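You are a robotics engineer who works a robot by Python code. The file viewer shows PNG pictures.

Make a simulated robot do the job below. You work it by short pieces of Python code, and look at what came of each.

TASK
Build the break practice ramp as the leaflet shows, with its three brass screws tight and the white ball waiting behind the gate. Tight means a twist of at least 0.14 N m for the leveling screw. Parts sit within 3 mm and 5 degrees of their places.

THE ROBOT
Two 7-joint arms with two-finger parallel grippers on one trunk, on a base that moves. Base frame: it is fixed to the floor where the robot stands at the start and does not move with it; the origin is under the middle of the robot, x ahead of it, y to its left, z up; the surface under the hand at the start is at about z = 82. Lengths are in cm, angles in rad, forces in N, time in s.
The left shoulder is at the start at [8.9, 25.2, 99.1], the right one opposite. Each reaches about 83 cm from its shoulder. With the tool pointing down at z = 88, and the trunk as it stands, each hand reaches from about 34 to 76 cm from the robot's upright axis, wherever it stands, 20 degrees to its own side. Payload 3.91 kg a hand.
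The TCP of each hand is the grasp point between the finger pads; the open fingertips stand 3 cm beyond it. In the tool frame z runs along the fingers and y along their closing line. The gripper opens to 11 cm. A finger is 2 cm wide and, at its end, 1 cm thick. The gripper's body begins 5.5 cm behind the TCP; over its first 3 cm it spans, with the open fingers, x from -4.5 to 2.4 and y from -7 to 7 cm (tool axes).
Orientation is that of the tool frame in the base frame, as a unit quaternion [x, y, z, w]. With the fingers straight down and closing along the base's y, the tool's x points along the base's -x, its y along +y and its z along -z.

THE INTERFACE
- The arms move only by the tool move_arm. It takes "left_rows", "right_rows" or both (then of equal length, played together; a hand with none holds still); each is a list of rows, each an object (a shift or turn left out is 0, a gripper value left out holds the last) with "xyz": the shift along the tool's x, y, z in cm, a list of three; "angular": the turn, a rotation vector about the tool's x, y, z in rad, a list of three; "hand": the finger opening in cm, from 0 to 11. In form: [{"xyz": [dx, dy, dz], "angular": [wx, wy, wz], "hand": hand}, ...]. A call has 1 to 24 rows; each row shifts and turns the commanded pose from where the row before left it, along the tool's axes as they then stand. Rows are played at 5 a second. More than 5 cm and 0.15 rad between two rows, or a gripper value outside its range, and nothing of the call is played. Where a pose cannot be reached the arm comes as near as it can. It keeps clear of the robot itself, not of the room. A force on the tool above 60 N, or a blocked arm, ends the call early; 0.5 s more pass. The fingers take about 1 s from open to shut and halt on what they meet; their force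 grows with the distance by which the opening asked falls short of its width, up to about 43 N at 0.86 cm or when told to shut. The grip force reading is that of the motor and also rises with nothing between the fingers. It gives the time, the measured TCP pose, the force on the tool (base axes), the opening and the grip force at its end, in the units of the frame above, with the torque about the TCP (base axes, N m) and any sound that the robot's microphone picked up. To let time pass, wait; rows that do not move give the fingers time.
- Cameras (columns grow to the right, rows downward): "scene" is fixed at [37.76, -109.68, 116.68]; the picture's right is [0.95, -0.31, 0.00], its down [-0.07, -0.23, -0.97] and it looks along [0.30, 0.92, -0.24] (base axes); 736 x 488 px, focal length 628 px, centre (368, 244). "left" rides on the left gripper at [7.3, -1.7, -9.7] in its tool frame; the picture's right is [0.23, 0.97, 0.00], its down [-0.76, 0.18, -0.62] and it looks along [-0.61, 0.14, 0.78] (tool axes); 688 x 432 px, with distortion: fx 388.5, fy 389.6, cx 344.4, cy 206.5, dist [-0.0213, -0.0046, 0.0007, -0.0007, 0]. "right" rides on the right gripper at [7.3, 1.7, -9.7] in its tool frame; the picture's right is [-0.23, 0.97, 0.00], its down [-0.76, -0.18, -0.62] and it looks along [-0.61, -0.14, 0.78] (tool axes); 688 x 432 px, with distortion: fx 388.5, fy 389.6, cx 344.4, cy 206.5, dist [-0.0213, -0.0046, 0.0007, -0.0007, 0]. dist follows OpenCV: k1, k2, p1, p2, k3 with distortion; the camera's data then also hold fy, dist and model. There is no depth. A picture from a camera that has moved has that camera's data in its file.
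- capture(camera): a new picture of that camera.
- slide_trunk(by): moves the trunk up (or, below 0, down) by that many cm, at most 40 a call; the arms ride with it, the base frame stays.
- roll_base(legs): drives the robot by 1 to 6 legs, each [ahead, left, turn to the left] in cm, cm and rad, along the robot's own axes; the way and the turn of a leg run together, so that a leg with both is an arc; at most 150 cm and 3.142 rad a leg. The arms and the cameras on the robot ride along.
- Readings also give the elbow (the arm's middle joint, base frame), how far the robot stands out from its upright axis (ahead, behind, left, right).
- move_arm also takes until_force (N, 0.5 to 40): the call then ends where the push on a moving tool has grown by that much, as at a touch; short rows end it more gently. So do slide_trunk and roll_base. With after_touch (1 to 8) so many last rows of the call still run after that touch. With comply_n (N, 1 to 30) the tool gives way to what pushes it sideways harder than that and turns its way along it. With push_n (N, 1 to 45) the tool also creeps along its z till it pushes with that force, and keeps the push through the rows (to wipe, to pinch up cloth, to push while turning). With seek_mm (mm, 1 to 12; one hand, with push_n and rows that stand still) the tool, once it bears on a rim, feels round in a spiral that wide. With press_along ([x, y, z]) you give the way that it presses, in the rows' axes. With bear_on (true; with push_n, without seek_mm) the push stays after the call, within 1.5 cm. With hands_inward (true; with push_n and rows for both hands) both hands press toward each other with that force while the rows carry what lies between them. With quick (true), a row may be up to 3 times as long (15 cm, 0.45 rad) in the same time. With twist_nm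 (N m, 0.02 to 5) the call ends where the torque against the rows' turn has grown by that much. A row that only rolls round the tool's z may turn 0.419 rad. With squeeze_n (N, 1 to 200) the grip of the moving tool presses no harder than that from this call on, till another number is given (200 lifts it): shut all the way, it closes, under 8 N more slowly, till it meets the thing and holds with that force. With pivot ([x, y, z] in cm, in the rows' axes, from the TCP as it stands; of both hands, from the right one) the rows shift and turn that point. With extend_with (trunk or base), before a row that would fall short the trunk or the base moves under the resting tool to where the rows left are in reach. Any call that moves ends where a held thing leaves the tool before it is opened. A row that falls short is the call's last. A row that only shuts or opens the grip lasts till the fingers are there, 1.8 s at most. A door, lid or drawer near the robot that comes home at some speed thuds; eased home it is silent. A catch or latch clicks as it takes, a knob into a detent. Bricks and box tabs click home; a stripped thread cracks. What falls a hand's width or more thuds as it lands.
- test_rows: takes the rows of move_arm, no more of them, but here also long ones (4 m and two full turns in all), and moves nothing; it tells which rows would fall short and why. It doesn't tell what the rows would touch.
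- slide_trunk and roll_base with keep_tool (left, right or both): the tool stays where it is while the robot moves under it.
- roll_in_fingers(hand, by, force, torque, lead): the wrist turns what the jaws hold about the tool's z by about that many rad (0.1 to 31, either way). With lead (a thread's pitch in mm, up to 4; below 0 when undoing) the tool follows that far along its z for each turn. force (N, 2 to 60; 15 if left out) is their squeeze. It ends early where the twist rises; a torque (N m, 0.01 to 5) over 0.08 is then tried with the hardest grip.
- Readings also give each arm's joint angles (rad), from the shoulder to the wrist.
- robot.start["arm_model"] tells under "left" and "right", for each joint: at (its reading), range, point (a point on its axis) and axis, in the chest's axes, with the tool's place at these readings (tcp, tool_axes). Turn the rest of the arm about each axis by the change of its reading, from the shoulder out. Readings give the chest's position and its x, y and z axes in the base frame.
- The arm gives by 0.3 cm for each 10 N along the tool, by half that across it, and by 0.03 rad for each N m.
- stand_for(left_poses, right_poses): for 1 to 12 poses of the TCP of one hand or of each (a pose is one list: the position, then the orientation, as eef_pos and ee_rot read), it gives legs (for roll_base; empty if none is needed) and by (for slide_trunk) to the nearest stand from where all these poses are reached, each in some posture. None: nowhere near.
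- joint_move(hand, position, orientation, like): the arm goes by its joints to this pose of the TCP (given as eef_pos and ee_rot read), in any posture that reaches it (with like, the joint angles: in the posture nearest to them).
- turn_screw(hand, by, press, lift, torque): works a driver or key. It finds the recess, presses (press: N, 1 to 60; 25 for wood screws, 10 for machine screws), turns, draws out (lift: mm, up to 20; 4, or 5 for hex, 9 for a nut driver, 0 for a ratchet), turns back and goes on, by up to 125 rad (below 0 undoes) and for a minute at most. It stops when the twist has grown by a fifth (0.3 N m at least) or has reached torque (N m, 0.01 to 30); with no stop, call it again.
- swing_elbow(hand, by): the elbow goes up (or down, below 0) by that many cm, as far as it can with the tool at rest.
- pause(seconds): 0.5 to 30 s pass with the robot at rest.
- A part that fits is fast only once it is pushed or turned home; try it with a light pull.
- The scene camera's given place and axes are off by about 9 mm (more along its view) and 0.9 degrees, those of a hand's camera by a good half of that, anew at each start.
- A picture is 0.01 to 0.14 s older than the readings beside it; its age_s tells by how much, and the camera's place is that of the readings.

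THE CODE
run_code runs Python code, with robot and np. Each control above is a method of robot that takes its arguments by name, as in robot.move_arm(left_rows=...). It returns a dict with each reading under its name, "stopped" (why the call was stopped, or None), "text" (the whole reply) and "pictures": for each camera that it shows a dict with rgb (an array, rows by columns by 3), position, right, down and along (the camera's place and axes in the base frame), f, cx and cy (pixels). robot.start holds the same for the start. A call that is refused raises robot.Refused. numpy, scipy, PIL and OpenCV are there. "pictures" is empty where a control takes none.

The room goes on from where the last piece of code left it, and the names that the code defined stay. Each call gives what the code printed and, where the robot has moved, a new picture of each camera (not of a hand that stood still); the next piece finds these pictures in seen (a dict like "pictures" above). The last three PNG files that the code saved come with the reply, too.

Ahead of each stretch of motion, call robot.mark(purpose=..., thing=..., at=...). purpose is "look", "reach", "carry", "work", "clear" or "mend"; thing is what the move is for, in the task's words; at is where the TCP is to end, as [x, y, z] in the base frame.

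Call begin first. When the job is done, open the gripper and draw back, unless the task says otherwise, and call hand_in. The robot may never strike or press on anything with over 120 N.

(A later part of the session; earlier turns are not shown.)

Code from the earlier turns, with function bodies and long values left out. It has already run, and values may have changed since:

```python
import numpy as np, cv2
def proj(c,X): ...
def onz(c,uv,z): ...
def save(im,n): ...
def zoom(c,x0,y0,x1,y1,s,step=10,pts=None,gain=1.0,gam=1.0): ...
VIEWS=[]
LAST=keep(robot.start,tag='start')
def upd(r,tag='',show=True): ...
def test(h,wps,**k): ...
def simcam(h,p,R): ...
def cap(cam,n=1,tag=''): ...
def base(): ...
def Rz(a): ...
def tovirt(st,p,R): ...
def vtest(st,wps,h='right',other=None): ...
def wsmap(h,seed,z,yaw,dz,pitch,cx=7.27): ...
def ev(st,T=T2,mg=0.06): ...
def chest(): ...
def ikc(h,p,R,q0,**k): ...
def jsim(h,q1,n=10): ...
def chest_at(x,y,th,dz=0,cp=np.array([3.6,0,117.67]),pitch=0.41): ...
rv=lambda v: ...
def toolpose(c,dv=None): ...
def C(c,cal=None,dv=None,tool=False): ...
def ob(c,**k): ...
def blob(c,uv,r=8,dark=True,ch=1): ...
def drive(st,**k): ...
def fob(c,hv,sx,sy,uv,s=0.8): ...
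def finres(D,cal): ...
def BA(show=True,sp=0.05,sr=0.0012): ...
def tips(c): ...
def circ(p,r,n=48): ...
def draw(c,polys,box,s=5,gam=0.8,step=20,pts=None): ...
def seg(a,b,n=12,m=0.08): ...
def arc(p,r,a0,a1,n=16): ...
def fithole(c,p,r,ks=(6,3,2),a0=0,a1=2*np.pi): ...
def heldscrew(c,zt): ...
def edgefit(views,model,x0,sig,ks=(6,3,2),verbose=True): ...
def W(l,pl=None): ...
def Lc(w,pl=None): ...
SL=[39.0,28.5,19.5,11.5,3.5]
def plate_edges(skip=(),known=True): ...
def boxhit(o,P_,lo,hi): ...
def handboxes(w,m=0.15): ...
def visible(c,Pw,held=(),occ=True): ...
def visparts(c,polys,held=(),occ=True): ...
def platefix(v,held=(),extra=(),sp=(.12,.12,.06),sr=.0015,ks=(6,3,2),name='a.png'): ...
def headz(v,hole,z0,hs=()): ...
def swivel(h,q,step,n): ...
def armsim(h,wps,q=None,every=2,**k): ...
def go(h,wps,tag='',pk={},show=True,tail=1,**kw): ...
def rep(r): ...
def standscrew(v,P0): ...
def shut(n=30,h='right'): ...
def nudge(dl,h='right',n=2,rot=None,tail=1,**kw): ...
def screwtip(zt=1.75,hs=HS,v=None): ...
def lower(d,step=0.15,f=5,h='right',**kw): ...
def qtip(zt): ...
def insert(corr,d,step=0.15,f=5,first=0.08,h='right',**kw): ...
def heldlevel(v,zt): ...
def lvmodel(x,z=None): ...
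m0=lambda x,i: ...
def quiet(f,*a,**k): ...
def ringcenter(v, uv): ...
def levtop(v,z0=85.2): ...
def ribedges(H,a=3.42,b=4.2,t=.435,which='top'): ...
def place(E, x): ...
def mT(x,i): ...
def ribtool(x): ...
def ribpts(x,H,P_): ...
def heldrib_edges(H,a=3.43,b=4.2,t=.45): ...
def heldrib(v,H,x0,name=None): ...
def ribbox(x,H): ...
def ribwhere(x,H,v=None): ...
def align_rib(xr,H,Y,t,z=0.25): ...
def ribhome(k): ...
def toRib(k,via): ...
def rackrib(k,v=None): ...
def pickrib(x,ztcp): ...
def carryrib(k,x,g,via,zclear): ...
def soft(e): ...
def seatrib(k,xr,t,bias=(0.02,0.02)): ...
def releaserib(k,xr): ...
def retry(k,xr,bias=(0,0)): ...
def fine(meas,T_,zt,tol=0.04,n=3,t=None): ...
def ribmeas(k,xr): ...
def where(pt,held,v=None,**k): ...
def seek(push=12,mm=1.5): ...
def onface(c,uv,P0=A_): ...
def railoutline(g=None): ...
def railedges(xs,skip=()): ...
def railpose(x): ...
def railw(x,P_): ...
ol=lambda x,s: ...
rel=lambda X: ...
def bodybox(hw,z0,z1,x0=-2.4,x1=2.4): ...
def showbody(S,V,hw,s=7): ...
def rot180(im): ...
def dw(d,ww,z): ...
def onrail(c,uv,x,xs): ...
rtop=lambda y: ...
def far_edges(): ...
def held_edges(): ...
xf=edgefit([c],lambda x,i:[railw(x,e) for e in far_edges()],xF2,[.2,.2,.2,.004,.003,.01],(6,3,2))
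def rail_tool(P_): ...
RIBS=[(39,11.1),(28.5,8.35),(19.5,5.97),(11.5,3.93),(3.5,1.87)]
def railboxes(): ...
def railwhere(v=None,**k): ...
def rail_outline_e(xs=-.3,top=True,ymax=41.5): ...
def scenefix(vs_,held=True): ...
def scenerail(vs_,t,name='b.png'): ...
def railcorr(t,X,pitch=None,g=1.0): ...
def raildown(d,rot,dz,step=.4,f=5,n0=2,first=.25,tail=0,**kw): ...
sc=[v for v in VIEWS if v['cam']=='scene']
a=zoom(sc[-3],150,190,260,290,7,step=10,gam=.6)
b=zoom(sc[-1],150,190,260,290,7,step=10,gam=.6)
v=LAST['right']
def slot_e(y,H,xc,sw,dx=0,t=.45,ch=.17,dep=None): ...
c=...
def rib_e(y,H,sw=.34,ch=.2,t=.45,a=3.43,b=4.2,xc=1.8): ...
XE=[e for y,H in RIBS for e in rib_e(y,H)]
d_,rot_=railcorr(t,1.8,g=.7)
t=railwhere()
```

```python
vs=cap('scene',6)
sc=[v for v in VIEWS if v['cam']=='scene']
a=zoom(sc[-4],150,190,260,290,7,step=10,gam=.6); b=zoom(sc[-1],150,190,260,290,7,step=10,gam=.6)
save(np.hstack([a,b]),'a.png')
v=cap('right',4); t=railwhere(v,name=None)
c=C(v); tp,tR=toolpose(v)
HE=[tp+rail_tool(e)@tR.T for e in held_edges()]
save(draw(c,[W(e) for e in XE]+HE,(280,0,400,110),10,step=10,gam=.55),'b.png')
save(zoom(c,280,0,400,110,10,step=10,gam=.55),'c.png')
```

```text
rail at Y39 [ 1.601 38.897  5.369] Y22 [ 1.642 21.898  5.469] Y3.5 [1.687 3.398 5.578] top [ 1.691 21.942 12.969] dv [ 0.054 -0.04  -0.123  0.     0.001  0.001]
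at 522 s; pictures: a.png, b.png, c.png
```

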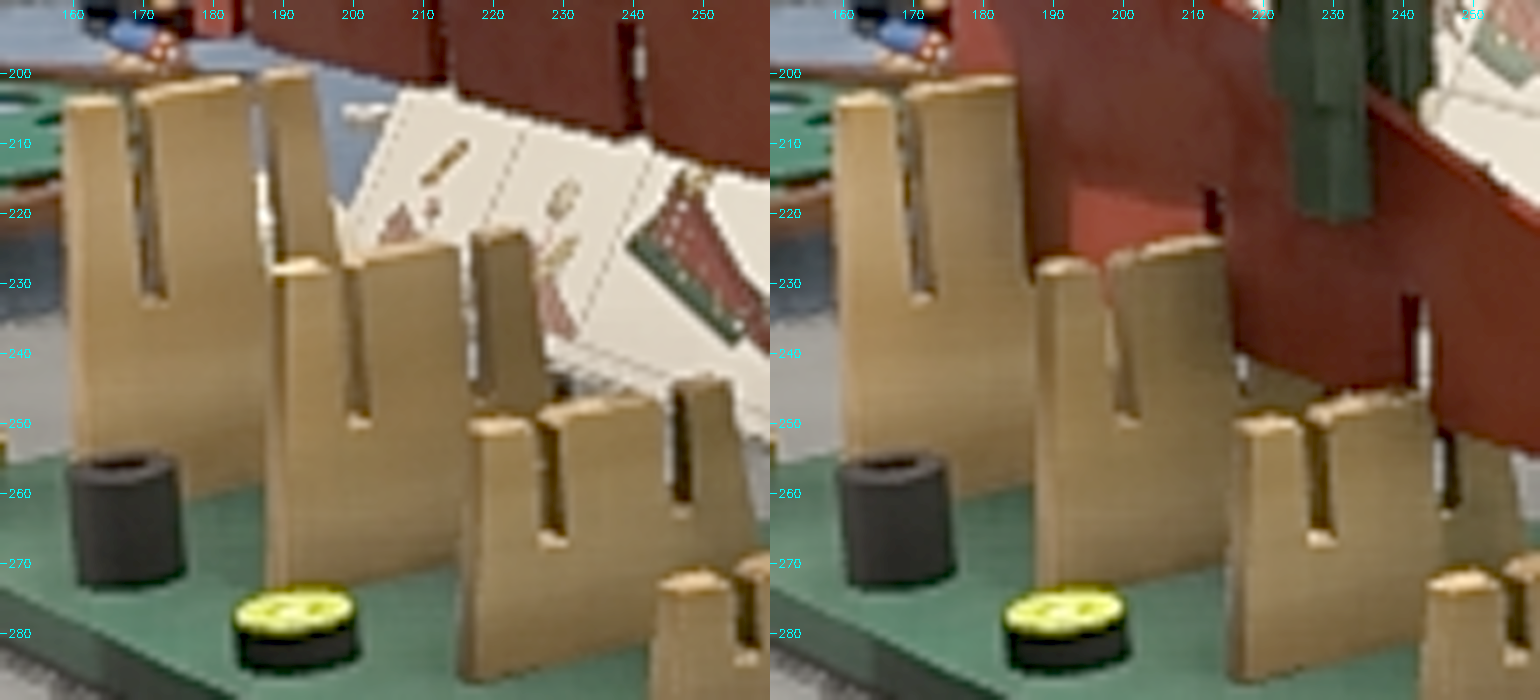

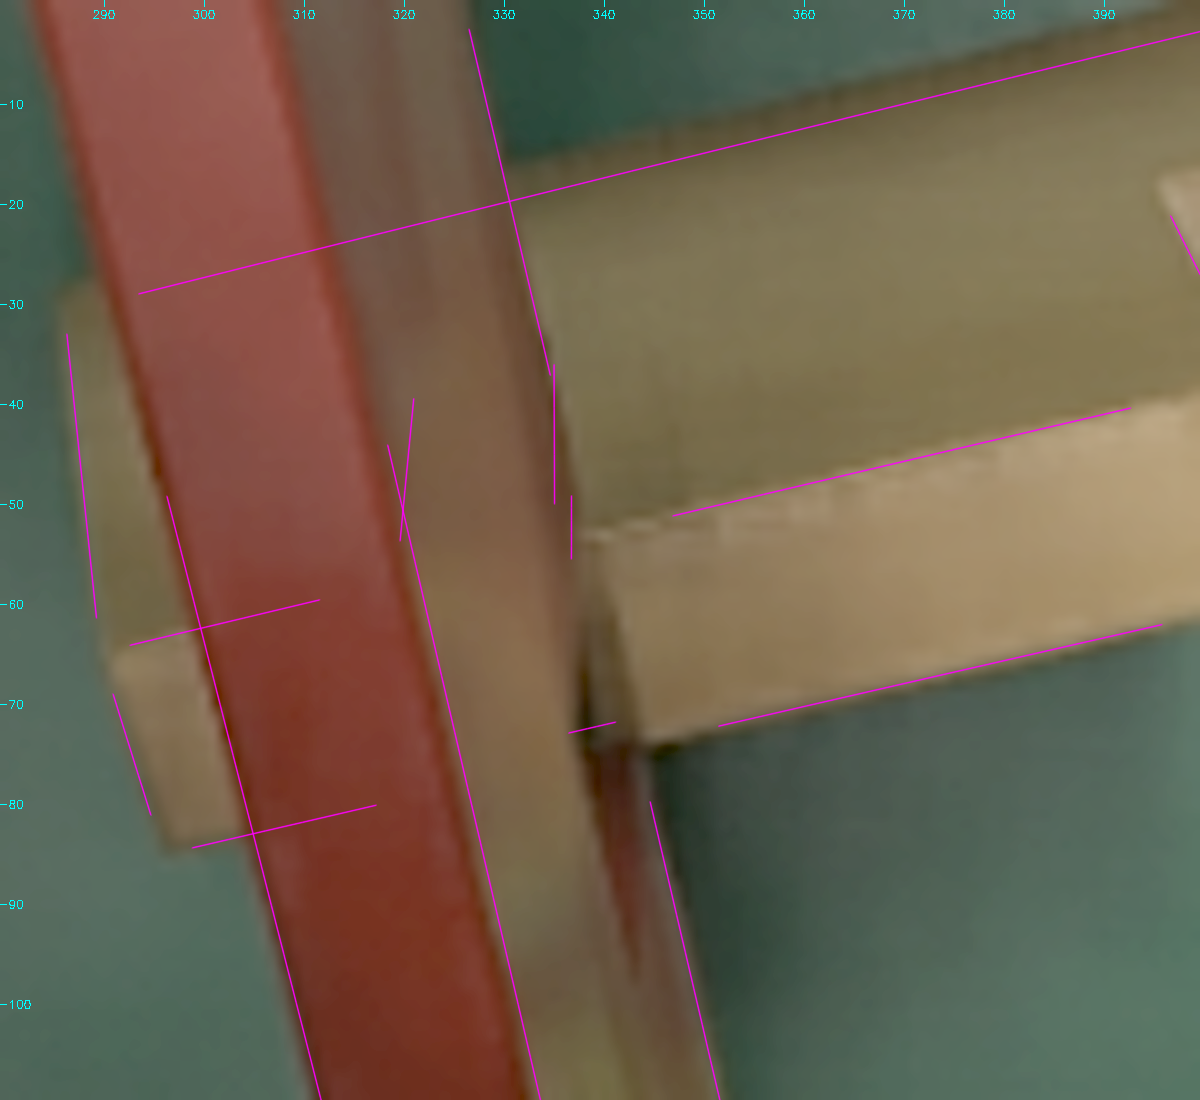

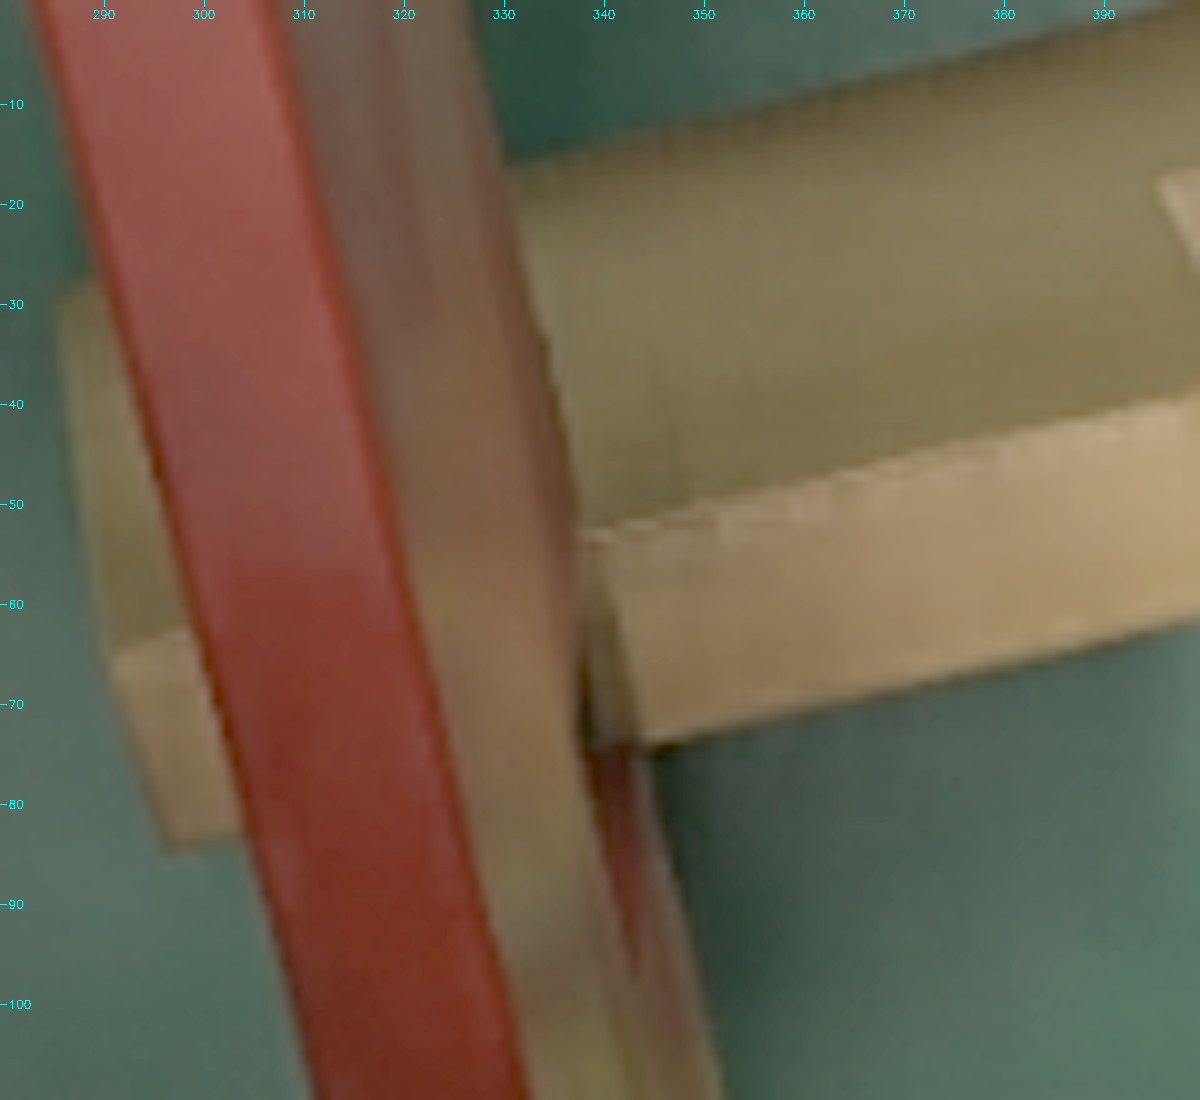

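```python
c=C(104)
def fitc(c,x0,zfix,r0):
    x=edgefit([c],lambda x,i:[W(arc([x[0],x[1],zfix],x[2],0,2*np.pi*23/24,24))],[x0[0],x0[1],r0],[.2,.2,.15],(4,2,1.5)); return x
s1=fitc(c,(-5.8,33),3.0,.73); s2=fitc(c,(-5.8,33),3.0,1.4); l1=fitc(c,(-6,24),1.2,1.2)
FIX=[arc([s1[0],s1[1],3],s1[2],0,2*np.pi*23/24,24),arc([l1[0],l1[1],1.2],l1[2],0,2*np.pi*23/24,24),arc([s2[0],s2[1],3],s2[2],0,2*np.pi*23/24,24)]
save(draw(c,[W(e) for e in FIX+XE],(330,0,510,320),4,step=0,gam=.6),'a.png')
XE_rib=XE
BASE=[seg([-4.2,y-.45,0],[4.2,y-.45,0],12,.05) for y,H in RIBS]
XE=FIX+BASE
for vid in (104,106,108,v['id']):
    t=railwhere(VIEWS[vid],name=None)
save(draw(C(v),[W(e) for e in FIX+XE_rib],(330,0,530,320),4,step=0,gam=.6),'b.png')
```

```text
edgefit [-5.81  33.001  0.737] sd [0.017 0.019 0.013] med px 0.06 out 0.00 n 24
edgefit [-5.8   33.023  1.409] sd [0.018 0.02  0.013] med px 0.12 out 0.04 n 24
edgefit [-6.044 24.01   1.317] sd [0.014 0.014 0.01 ] med px 0.03 out 0.00 n 24
rail at Y39 [ 2.037 39.12  12.127] Y22 [ 1.821 22.121 12.128] Y3.5 [ 1.586  3.622 12.129] top [ 1.737 22.123 19.628] dv [-0.033  0.031 -0.044 -0.     0.     0.   ]
rail at Y39 [ 1.591 38.931  8.625] Y22 [ 1.644 21.931  8.667] Y3.5 [1.7   3.431 8.713] top [ 1.67  21.95  16.167] dv [-0.038  0.088 -0.044  0.    -0.    -0.001]
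rail at Y39 [ 1.583 38.998  5.456] Y22 [ 1.645 21.998  5.387] Y3.5 [1.712 3.498 5.312] top [ 1.613 21.967 12.887] dv [ 0.152  0.098  0.026 -0.    -0.001 -0.   ]
rail at Y39 [ 1.609 39.036  5.4  ] Y22 [ 1.636 22.037  5.503] Y3.5 [1.664 3.537 5.615] top [ 1.682 22.082 13.002] dv [-0.013  0.083 -0.089  0.     0.     0.   ]
at 522 s; pictures: a.png, b.png
```

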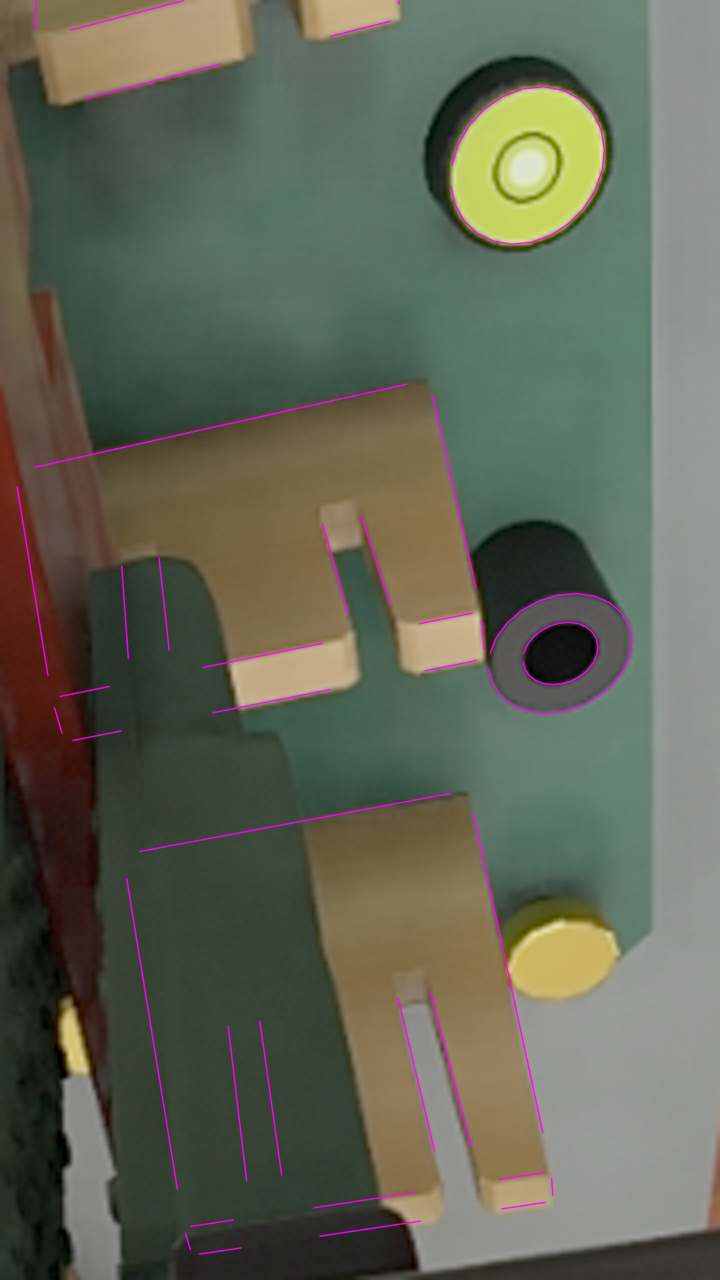

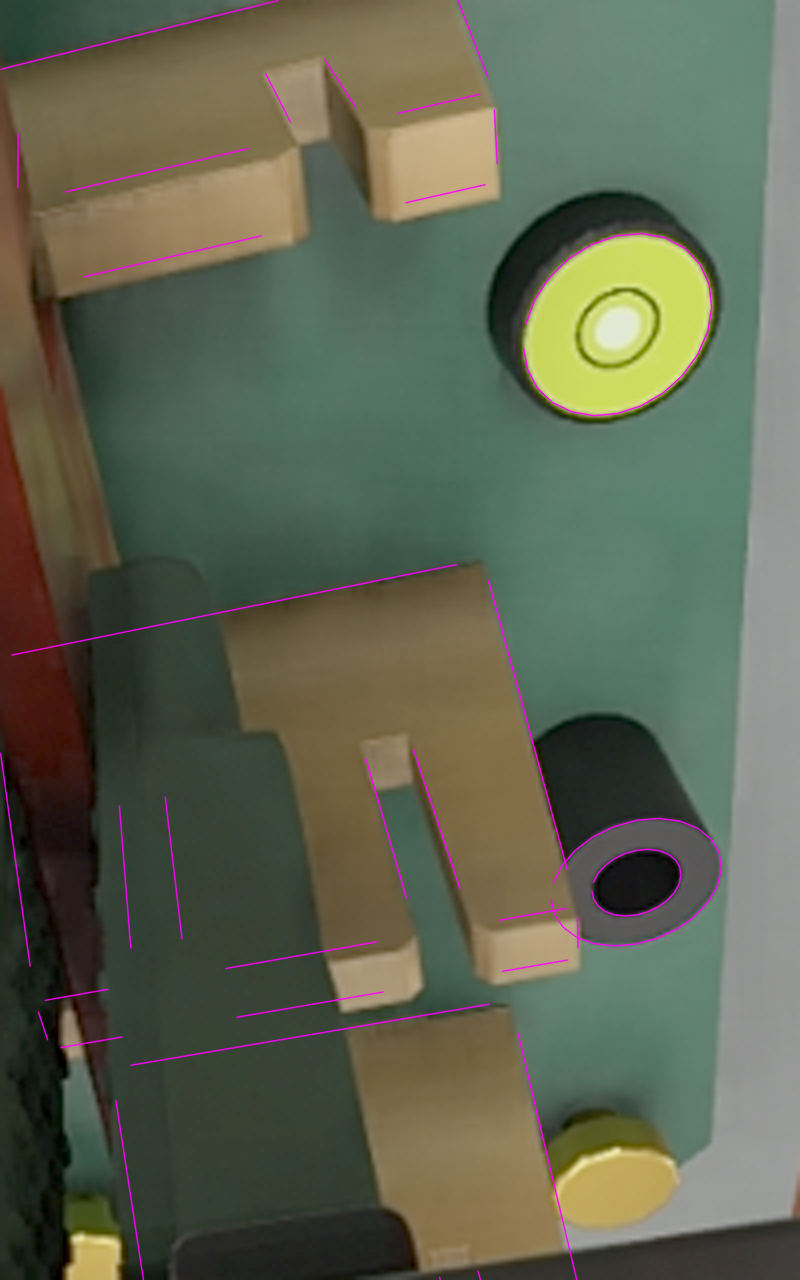

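```python
def ribfit(vid,k):
    c=C(vid); y,H=RIBS[k]; o=np.array([0,y,0.]); E=[Lc(e) for e in visparts(c,[W(e) for e in rib_e(y,H)],railboxes())]
    if sum(len(e) for e in E)<12: return None
    m=lambda x,i:[W((e-o)@rv(x[3:]).T+o+x[:3]) for e in E]
    x=edgefit([c],m,np.zeros(6),[.05,.03,.05,.04,.02,.01],(5,3,2),verbose=False)
    return x
for vid in (104,106,108,v['id']):
    for k in (1,2):
        x=ribfit(vid,k)
        if x is not None: print(vid,'rib',k+1,x,'top shift',(rv(x[3:])@[0,0,RIBS[k][1]]+x[:3]-[0,0,RIBS[k][1]]))
print(SL)
r=scenerail(vs,t)
```

```text
104 rib 2 [ 0.003 -0.002 -0.001 -0.001 -0.001 -0.001] top shift [-0.007  0.006 -0.001]
104 rib 3 [ 0.002  0.     0.003  0.     0.002 -0.003] top shift [ 0.016 -0.003  0.002]
106 rib 2 [ 0.007 -0.003 -0.003 -0.003  0.    -0.001] top shift [ 0.008  0.021 -0.003]
106 rib 3 [-0.003  0.001  0.007 -0.002  0.004 -0.002] top shift [0.02  0.012 0.007]
108 rib 2 [ 0.008 -0.002  0.    -0.015  0.    -0.004] top shift [ 0.009  0.122 -0.001]
108 rib 3 [ 0.013 -0.01  -0.016 -0.019 -0.002 -0.003] top shift [ 0.002  0.101 -0.017]
111 rib 2 [ 0.008 -0.003  0.006 -0.025 -0.002 -0.001] top shift [-0.012  0.203  0.003]
111 rib 3 [ 0.013 -0.015 -0.004 -0.028 -0.005 -0.003] top shift [-0.014  0.151 -0.006]
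[39.0, 28.5, 19.5, 11.5, 3.5]
edgefit [-0.099 -0.019  0.071  0.002  0.     0.001] sd [0.02  0.085 0.029 0.001 0.001 0.001] med px 0.18 out 0.05 n 227
edgefit [ 1.567 22.063  5.37   0.006  0.004  0.003] sd [0.03  0.043 0.032 0.002 0.002 0.004] med px 0.31 out 0.14 n 151
scene: Y39 [ 1.463 39.062  5.439] Y22 [ 1.567 22.063  5.37 ] Y3.5 [1.68  3.563 5.295] top [ 1.592 22.033 12.87 ]
at 522 s; pictures: b.png
```

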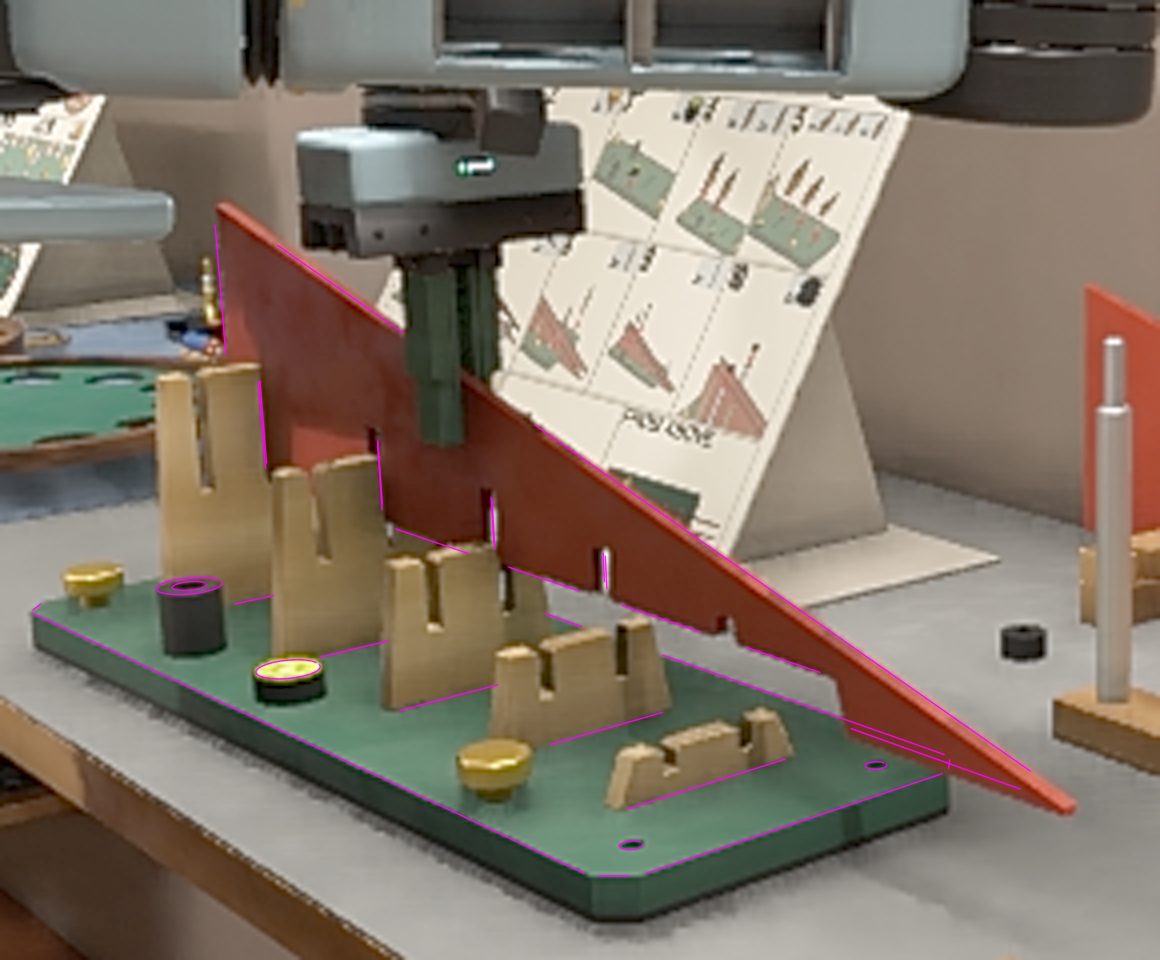

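```python
nudge([0.15,-0.17,0.05],n=1,tail=2)
v=cap('right',3); t=railwhere(v,name=None)
for k in (1,2):
    x=ribfit(v['id'],k); print('rib',k+1,'top shift',(rv(x[3:])@[0,0,RIBS[k][1]]+x[:3]-[0,0,RIBS[k][1]]))
save(draw(C(v),[W(e) for e in FIX+XE_rib],(270,0,530,320),4,step=0,gam=.6),'b.png')
```

```text
t=522.7 stopped=None
 right p=[50.56 -3.08 97.15] ypr=[ 2.013 -0.002  0.011] w=0.57 g=42.9 F=[-1.5, 0.5, -1.8] T=[0.01, 0.0, 0.02]
  > right_mean force: [-0.41, -0.09, -1.81]
rail at Y39 [ 1.938 38.996  5.371] Y22 [ 1.878 21.996  5.44 ] Y3.5 [1.813 3.496 5.515] top [ 1.919 22.026 12.94 ] dv [-0.035  0.033 -0.051 -0.    -0.    -0.   ]
rib 2 top shift [ 0.022  0.034 -0.008]
rib 3 top shift [ 0.037 -0.087  0.012]
at 523 s; pictures: scene, b.png
```

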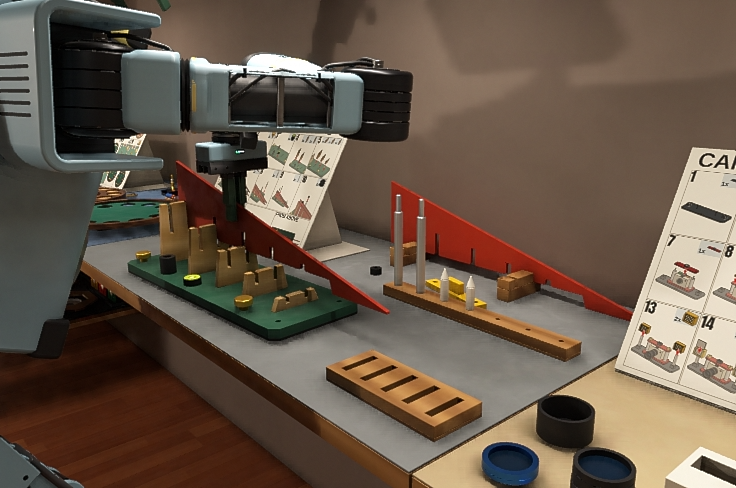

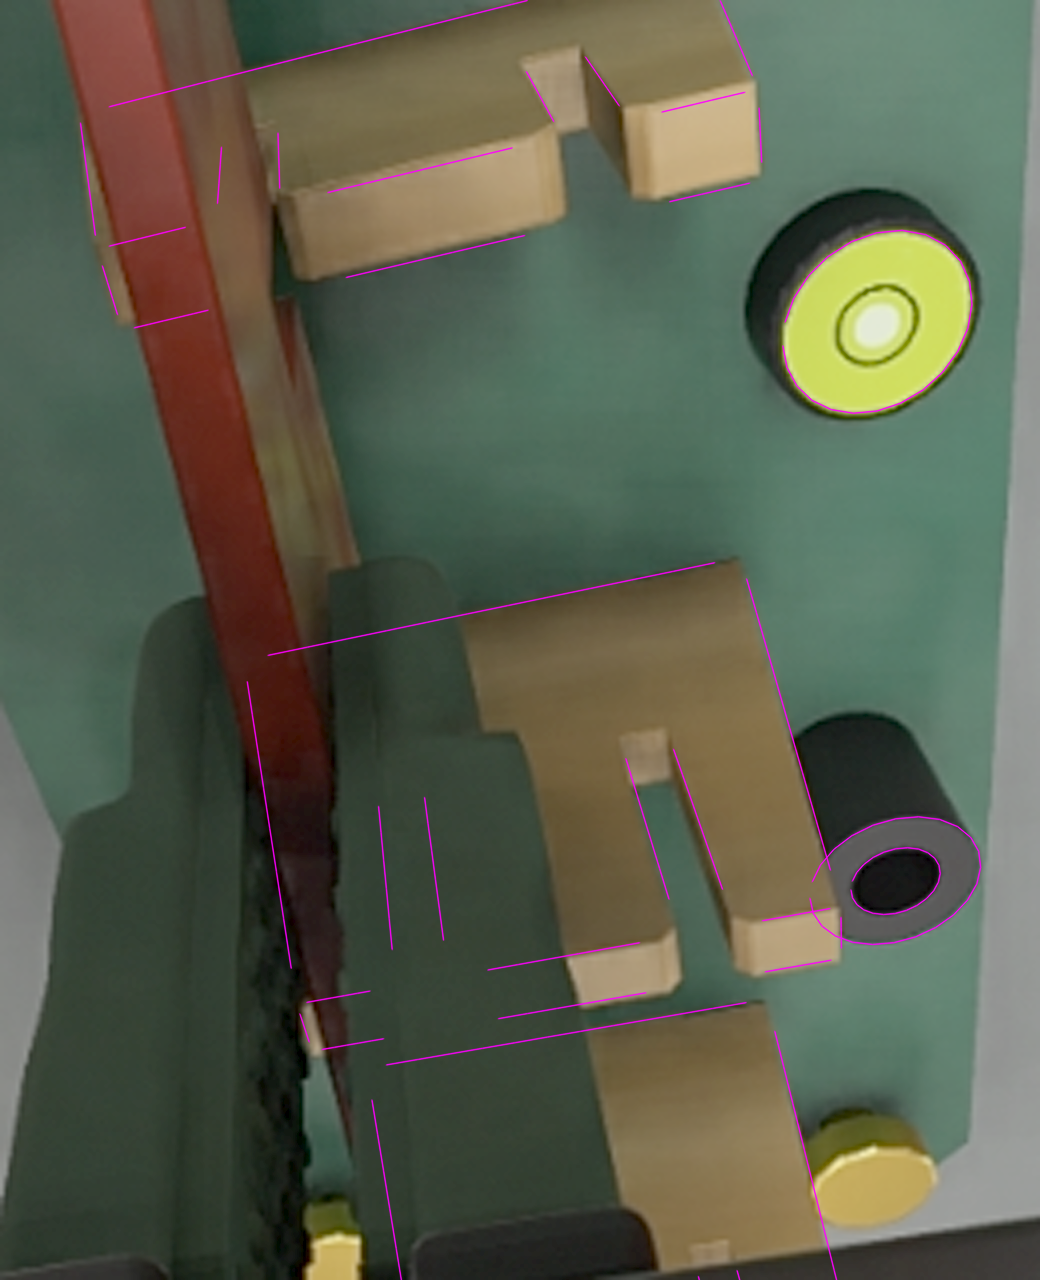

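```python
raildown([-0.06,-0.03,0],[0,0,0],5.7,step=.25,f=8,first=.1,n0=1)
v=cap('right',3); t=railwhere(v,name=None)
for k in (1,2):
    x=ribfit(v['id'],k); 
    if x is not None: print('rib',k+1,'top shift',(rv(x[3:])@[0,0,RIBS[k][1]]+x[:3]-[0,0,RIBS[k][1]]))
vs=cap('scene',3); r=scenerail(vs,t)
```

```text
t=527.8 stopped=None
 right p=[50.42 -3.29 91.81] ypr=[ 2.013 -0.015  0.012] w=0.57 g=43.3 F=[-1.5, -0.9, 4.0] T=[-0.41, -0.12, -0.05]
rail at Y39 [ 1.866 38.795 -0.205] Y22 [ 1.815 21.798  0.089] Y3.5 [1.76  3.301 0.409] top [ 1.857 21.927  7.588] dv [ 0.09   0.129 -0.064 -0.    -0.001  0.   ]
rib 2 top shift [ 0.02  -0.021 -0.005]
rib 3 top shift [0.021 0.014 0.013]
edgefit [-0.088 -0.045  0.071  0.002  0.     0.001] sd [0.021 0.084 0.029 0.001 0.001 0.001] med px 0.20 out 0.05 n 227
edgefit [ 1.8   21.78   0.001  0.001 -0.007  0.007] sd [0.036 0.045 0.041 0.003 0.003 0.004] med px 0.38 out 0.19 n 85
scene: Y39 [ 1.781 38.78  -0.111] Y22 [ 1.8   21.78   0.001] Y3.5 [1.82  3.281 0.122] top [ 1.85 21.83  7.5 ]
at 528 s; pictures: scene, right, b.png
```

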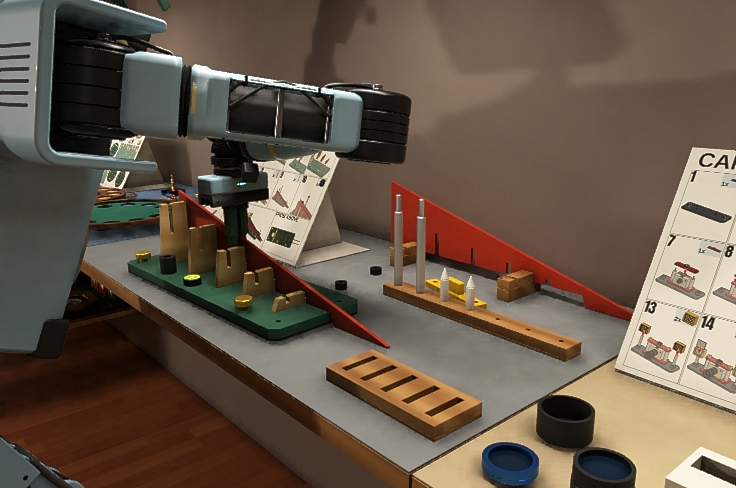

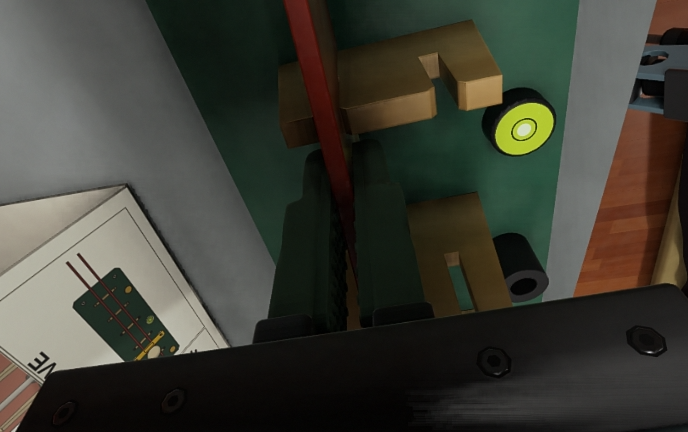

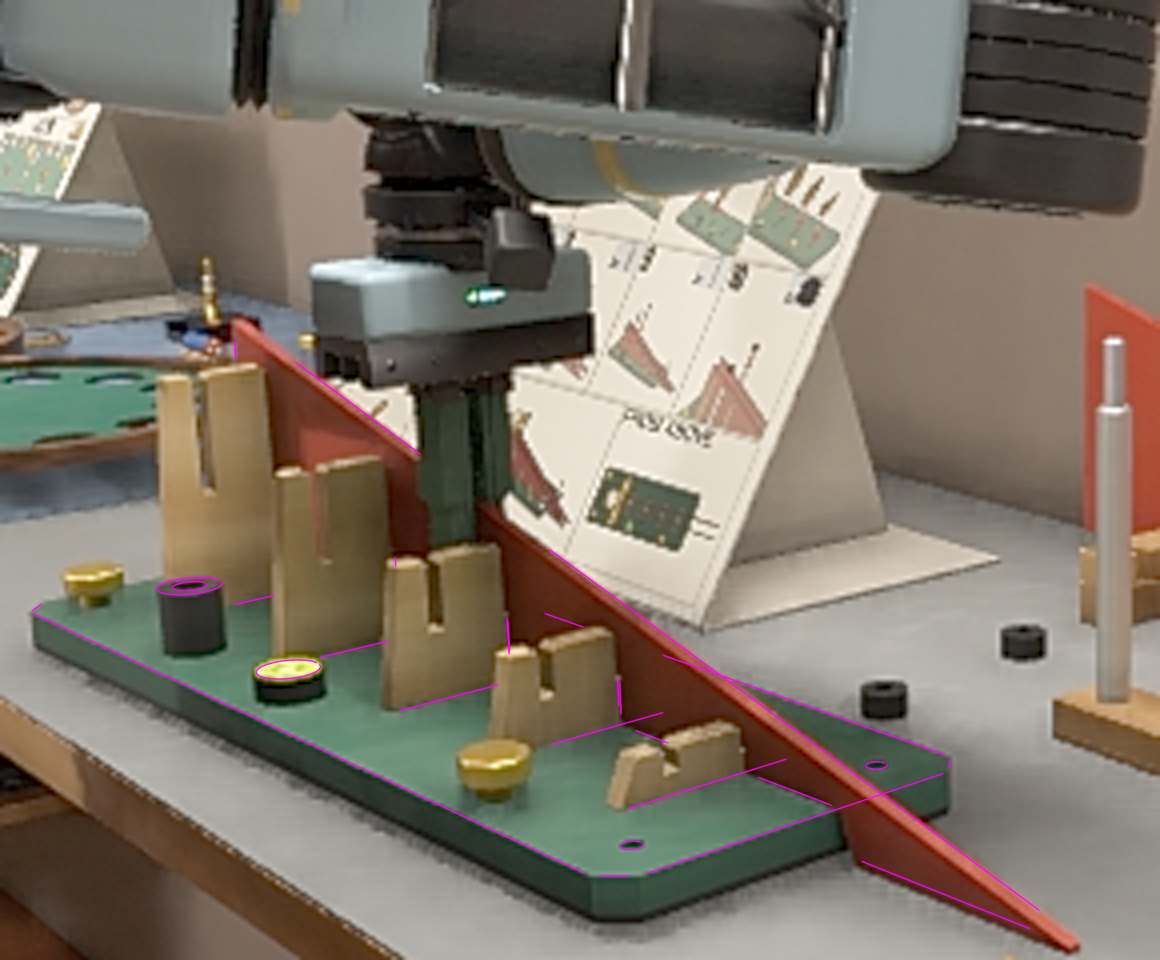

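```python
robot.mark(purpose='work',thing='first red rail',at=[float(a) for a in W([1.8,22,7.66])])
upd(robot.move_arm(right_rows=[{'xyz':[0,0,0]}]*3,push_n=16))
v=cap('right',3); t=railwhere(v,name=None)
vs=cap('scene',4); r=scenerail(vs,t)
save(zoom(vs,215,235,405,360,7,step=10,gam=.6),'a.png')
save(zoom(v,260,0,420,200,6,step=10,gam=.5),'c.png')
```

```text
t=528.6 stopped=None
 right p=[50.41 -3.3  91.81] ypr=[ 2.013 -0.015  0.012] w=0.57 g=42.6 F=[-0.9, -2.6, 16.5] T=[-0.4, -0.11, 0.0]
  > right_mean force: [-1.16, -1.99, 11.91]
rail at Y39 [ 1.865 38.797 -0.206] Y22 [ 1.816 21.8    0.087] Y3.5 [1.762 3.303 0.405] top [ 1.858 21.929  7.585] dv [ 0.1    0.141 -0.066 -0.    -0.001  0.   ]
edgefit [-0.087 -0.049  0.074  0.002  0.     0.001] sd [0.021 0.084 0.029 0.001 0.001 0.001] med px 0.20 out 0.04 n 227
edgefit [ 1.801 21.782 -0.002  0.001 -0.007  0.007] sd [0.036 0.045 0.04  0.003 0.003 0.004] med px 0.37 out 0.21 n 85
scene: Y39 [ 1.78  38.782 -0.112] Y22 [ 1.801 21.782 -0.002] Y3.5 [1.824 3.282 0.119] top [ 1.852 21.831  7.498]
at 529 s; pictures: scene, b.png, a.png, c.png
```

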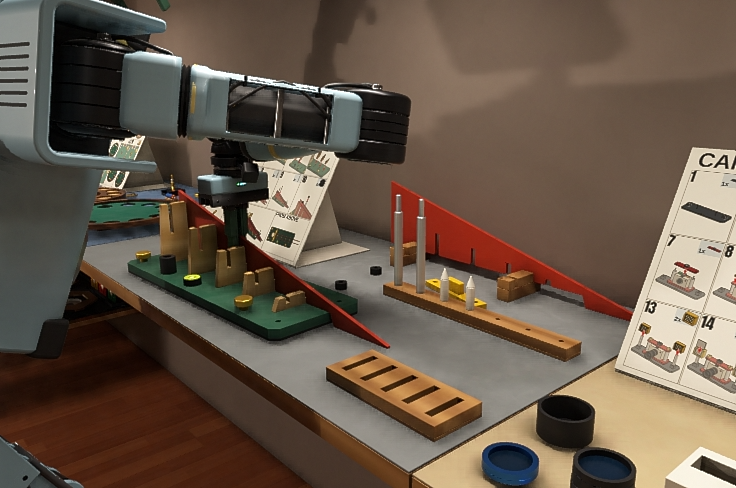

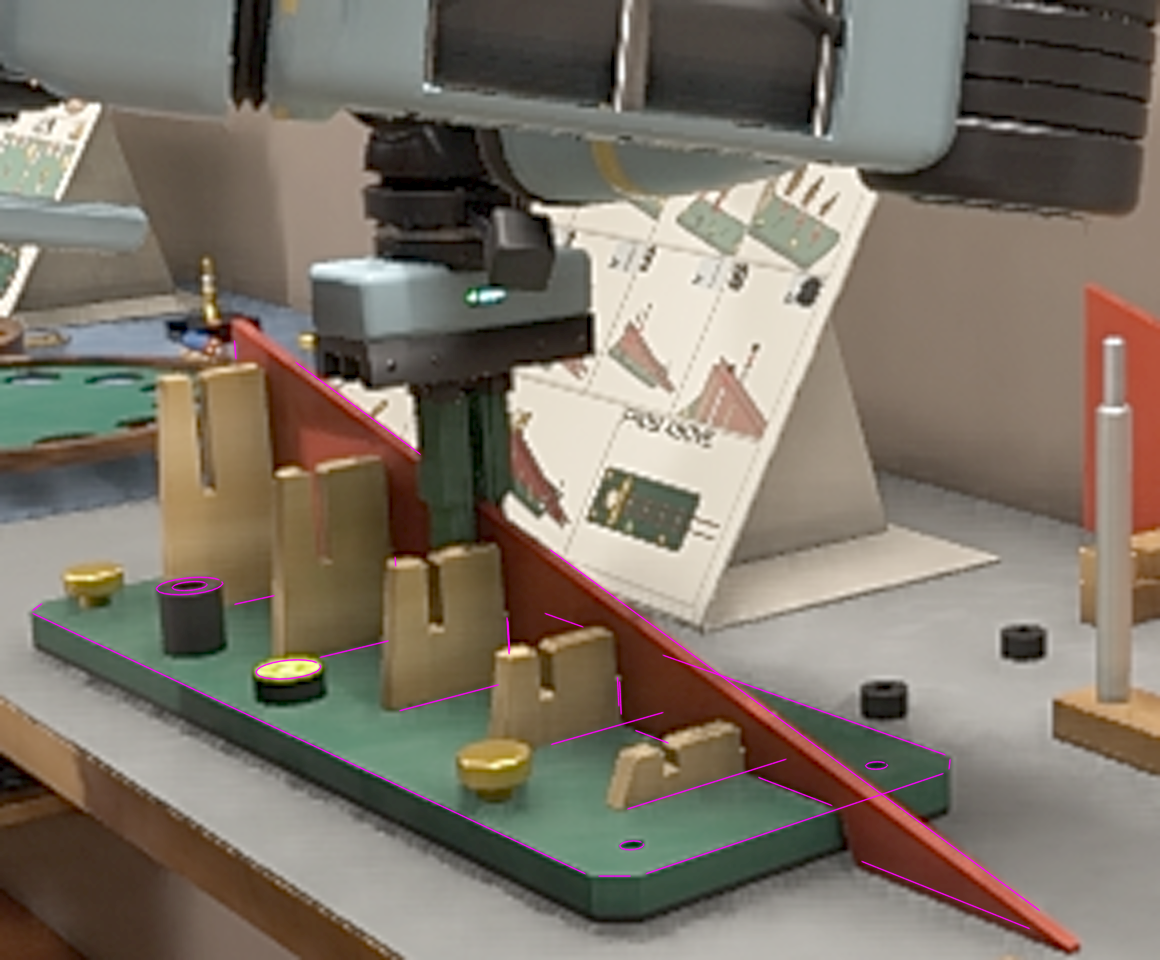

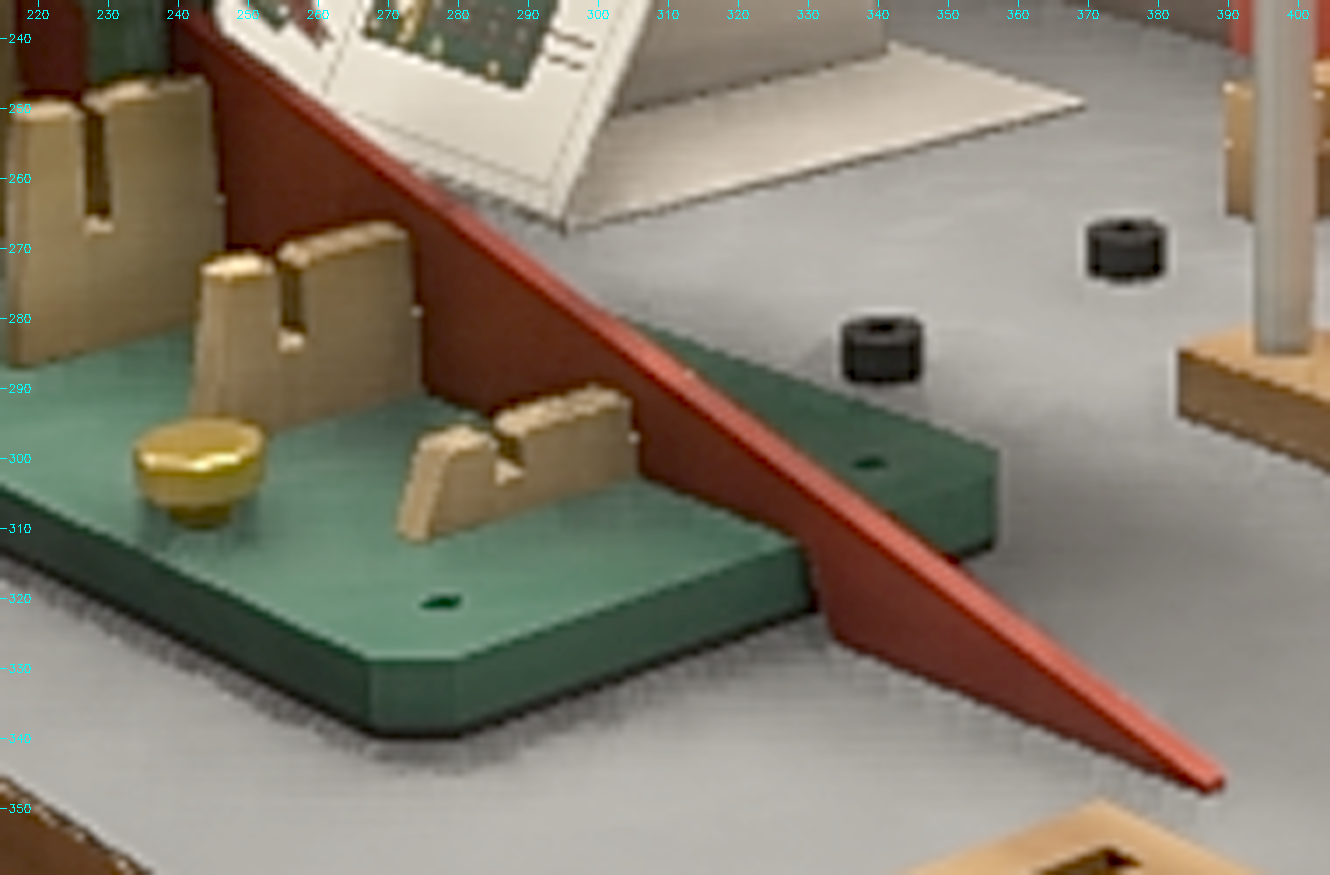

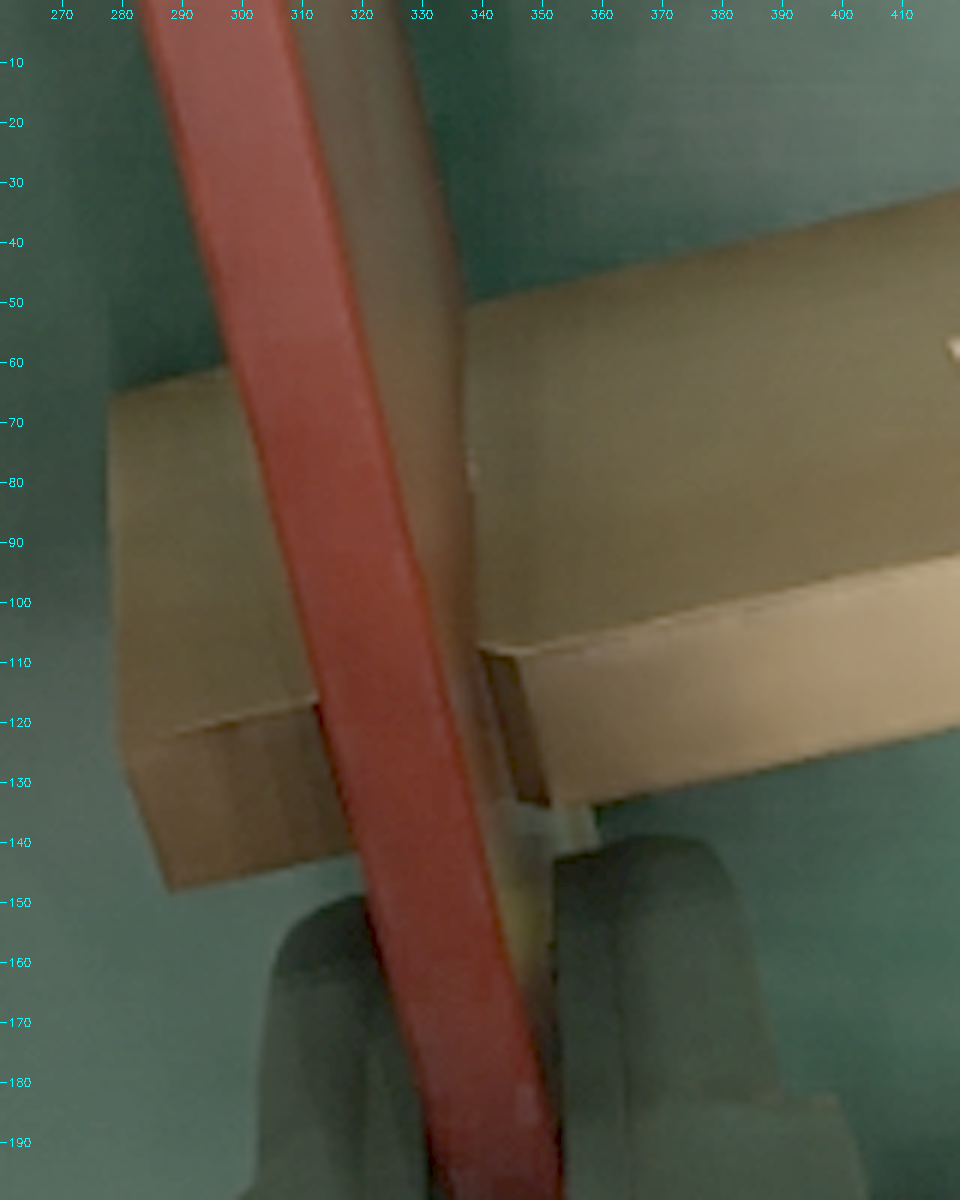

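```python
for vid in (98,102):
    c=C(vid); E0=far_edges()
    x=edgefit([c],lambda x,i:[railw(x,e) for e in E0],xf,[.2,.2,.1,.003,.002,.004],(6,3,2))
    tt,RR=railpose(x)
    m=lambda y,i:[railw(x,seg([y[0],17,-2.1],[y[0],27,-2.1],20))]
    y=edgefit([c],m,[5.5],[.5],(8,4,2)); print('wall',y)
    save(draw(c,m(y,0)+[railw(x,e) for e in E0],(100,0,400,340),3,step=20,gam=.5),'a.png' if vid==98 else 'b.png')
save(zoom(vs,485,255,545,310,14,step=10,gam=.6),'c.png')
```

```text
edgefit [91.067 -8.998 84.221  0.382  0.001  0.001] sd [0.016 0.03  0.079 0.002 0.002 0.002] med px 0.12 out 0.01 n 92
edgefit [5.392] sd [0.011] med px 0.12 out 0.00 n 20
wall [5.392]
edgefit [90.963 -9.03  84.217  0.382  0.001  0.003] sd [0.016 0.031 0.084 0.002 0.002 0.002] med px 0.09 out 0.01 n 90
edgefit [5.407] sd [0.012] med px 0.07 out 0.00 n 20
wall [5.407]
at 529 s; pictures: a.png, b.png, c.png
```

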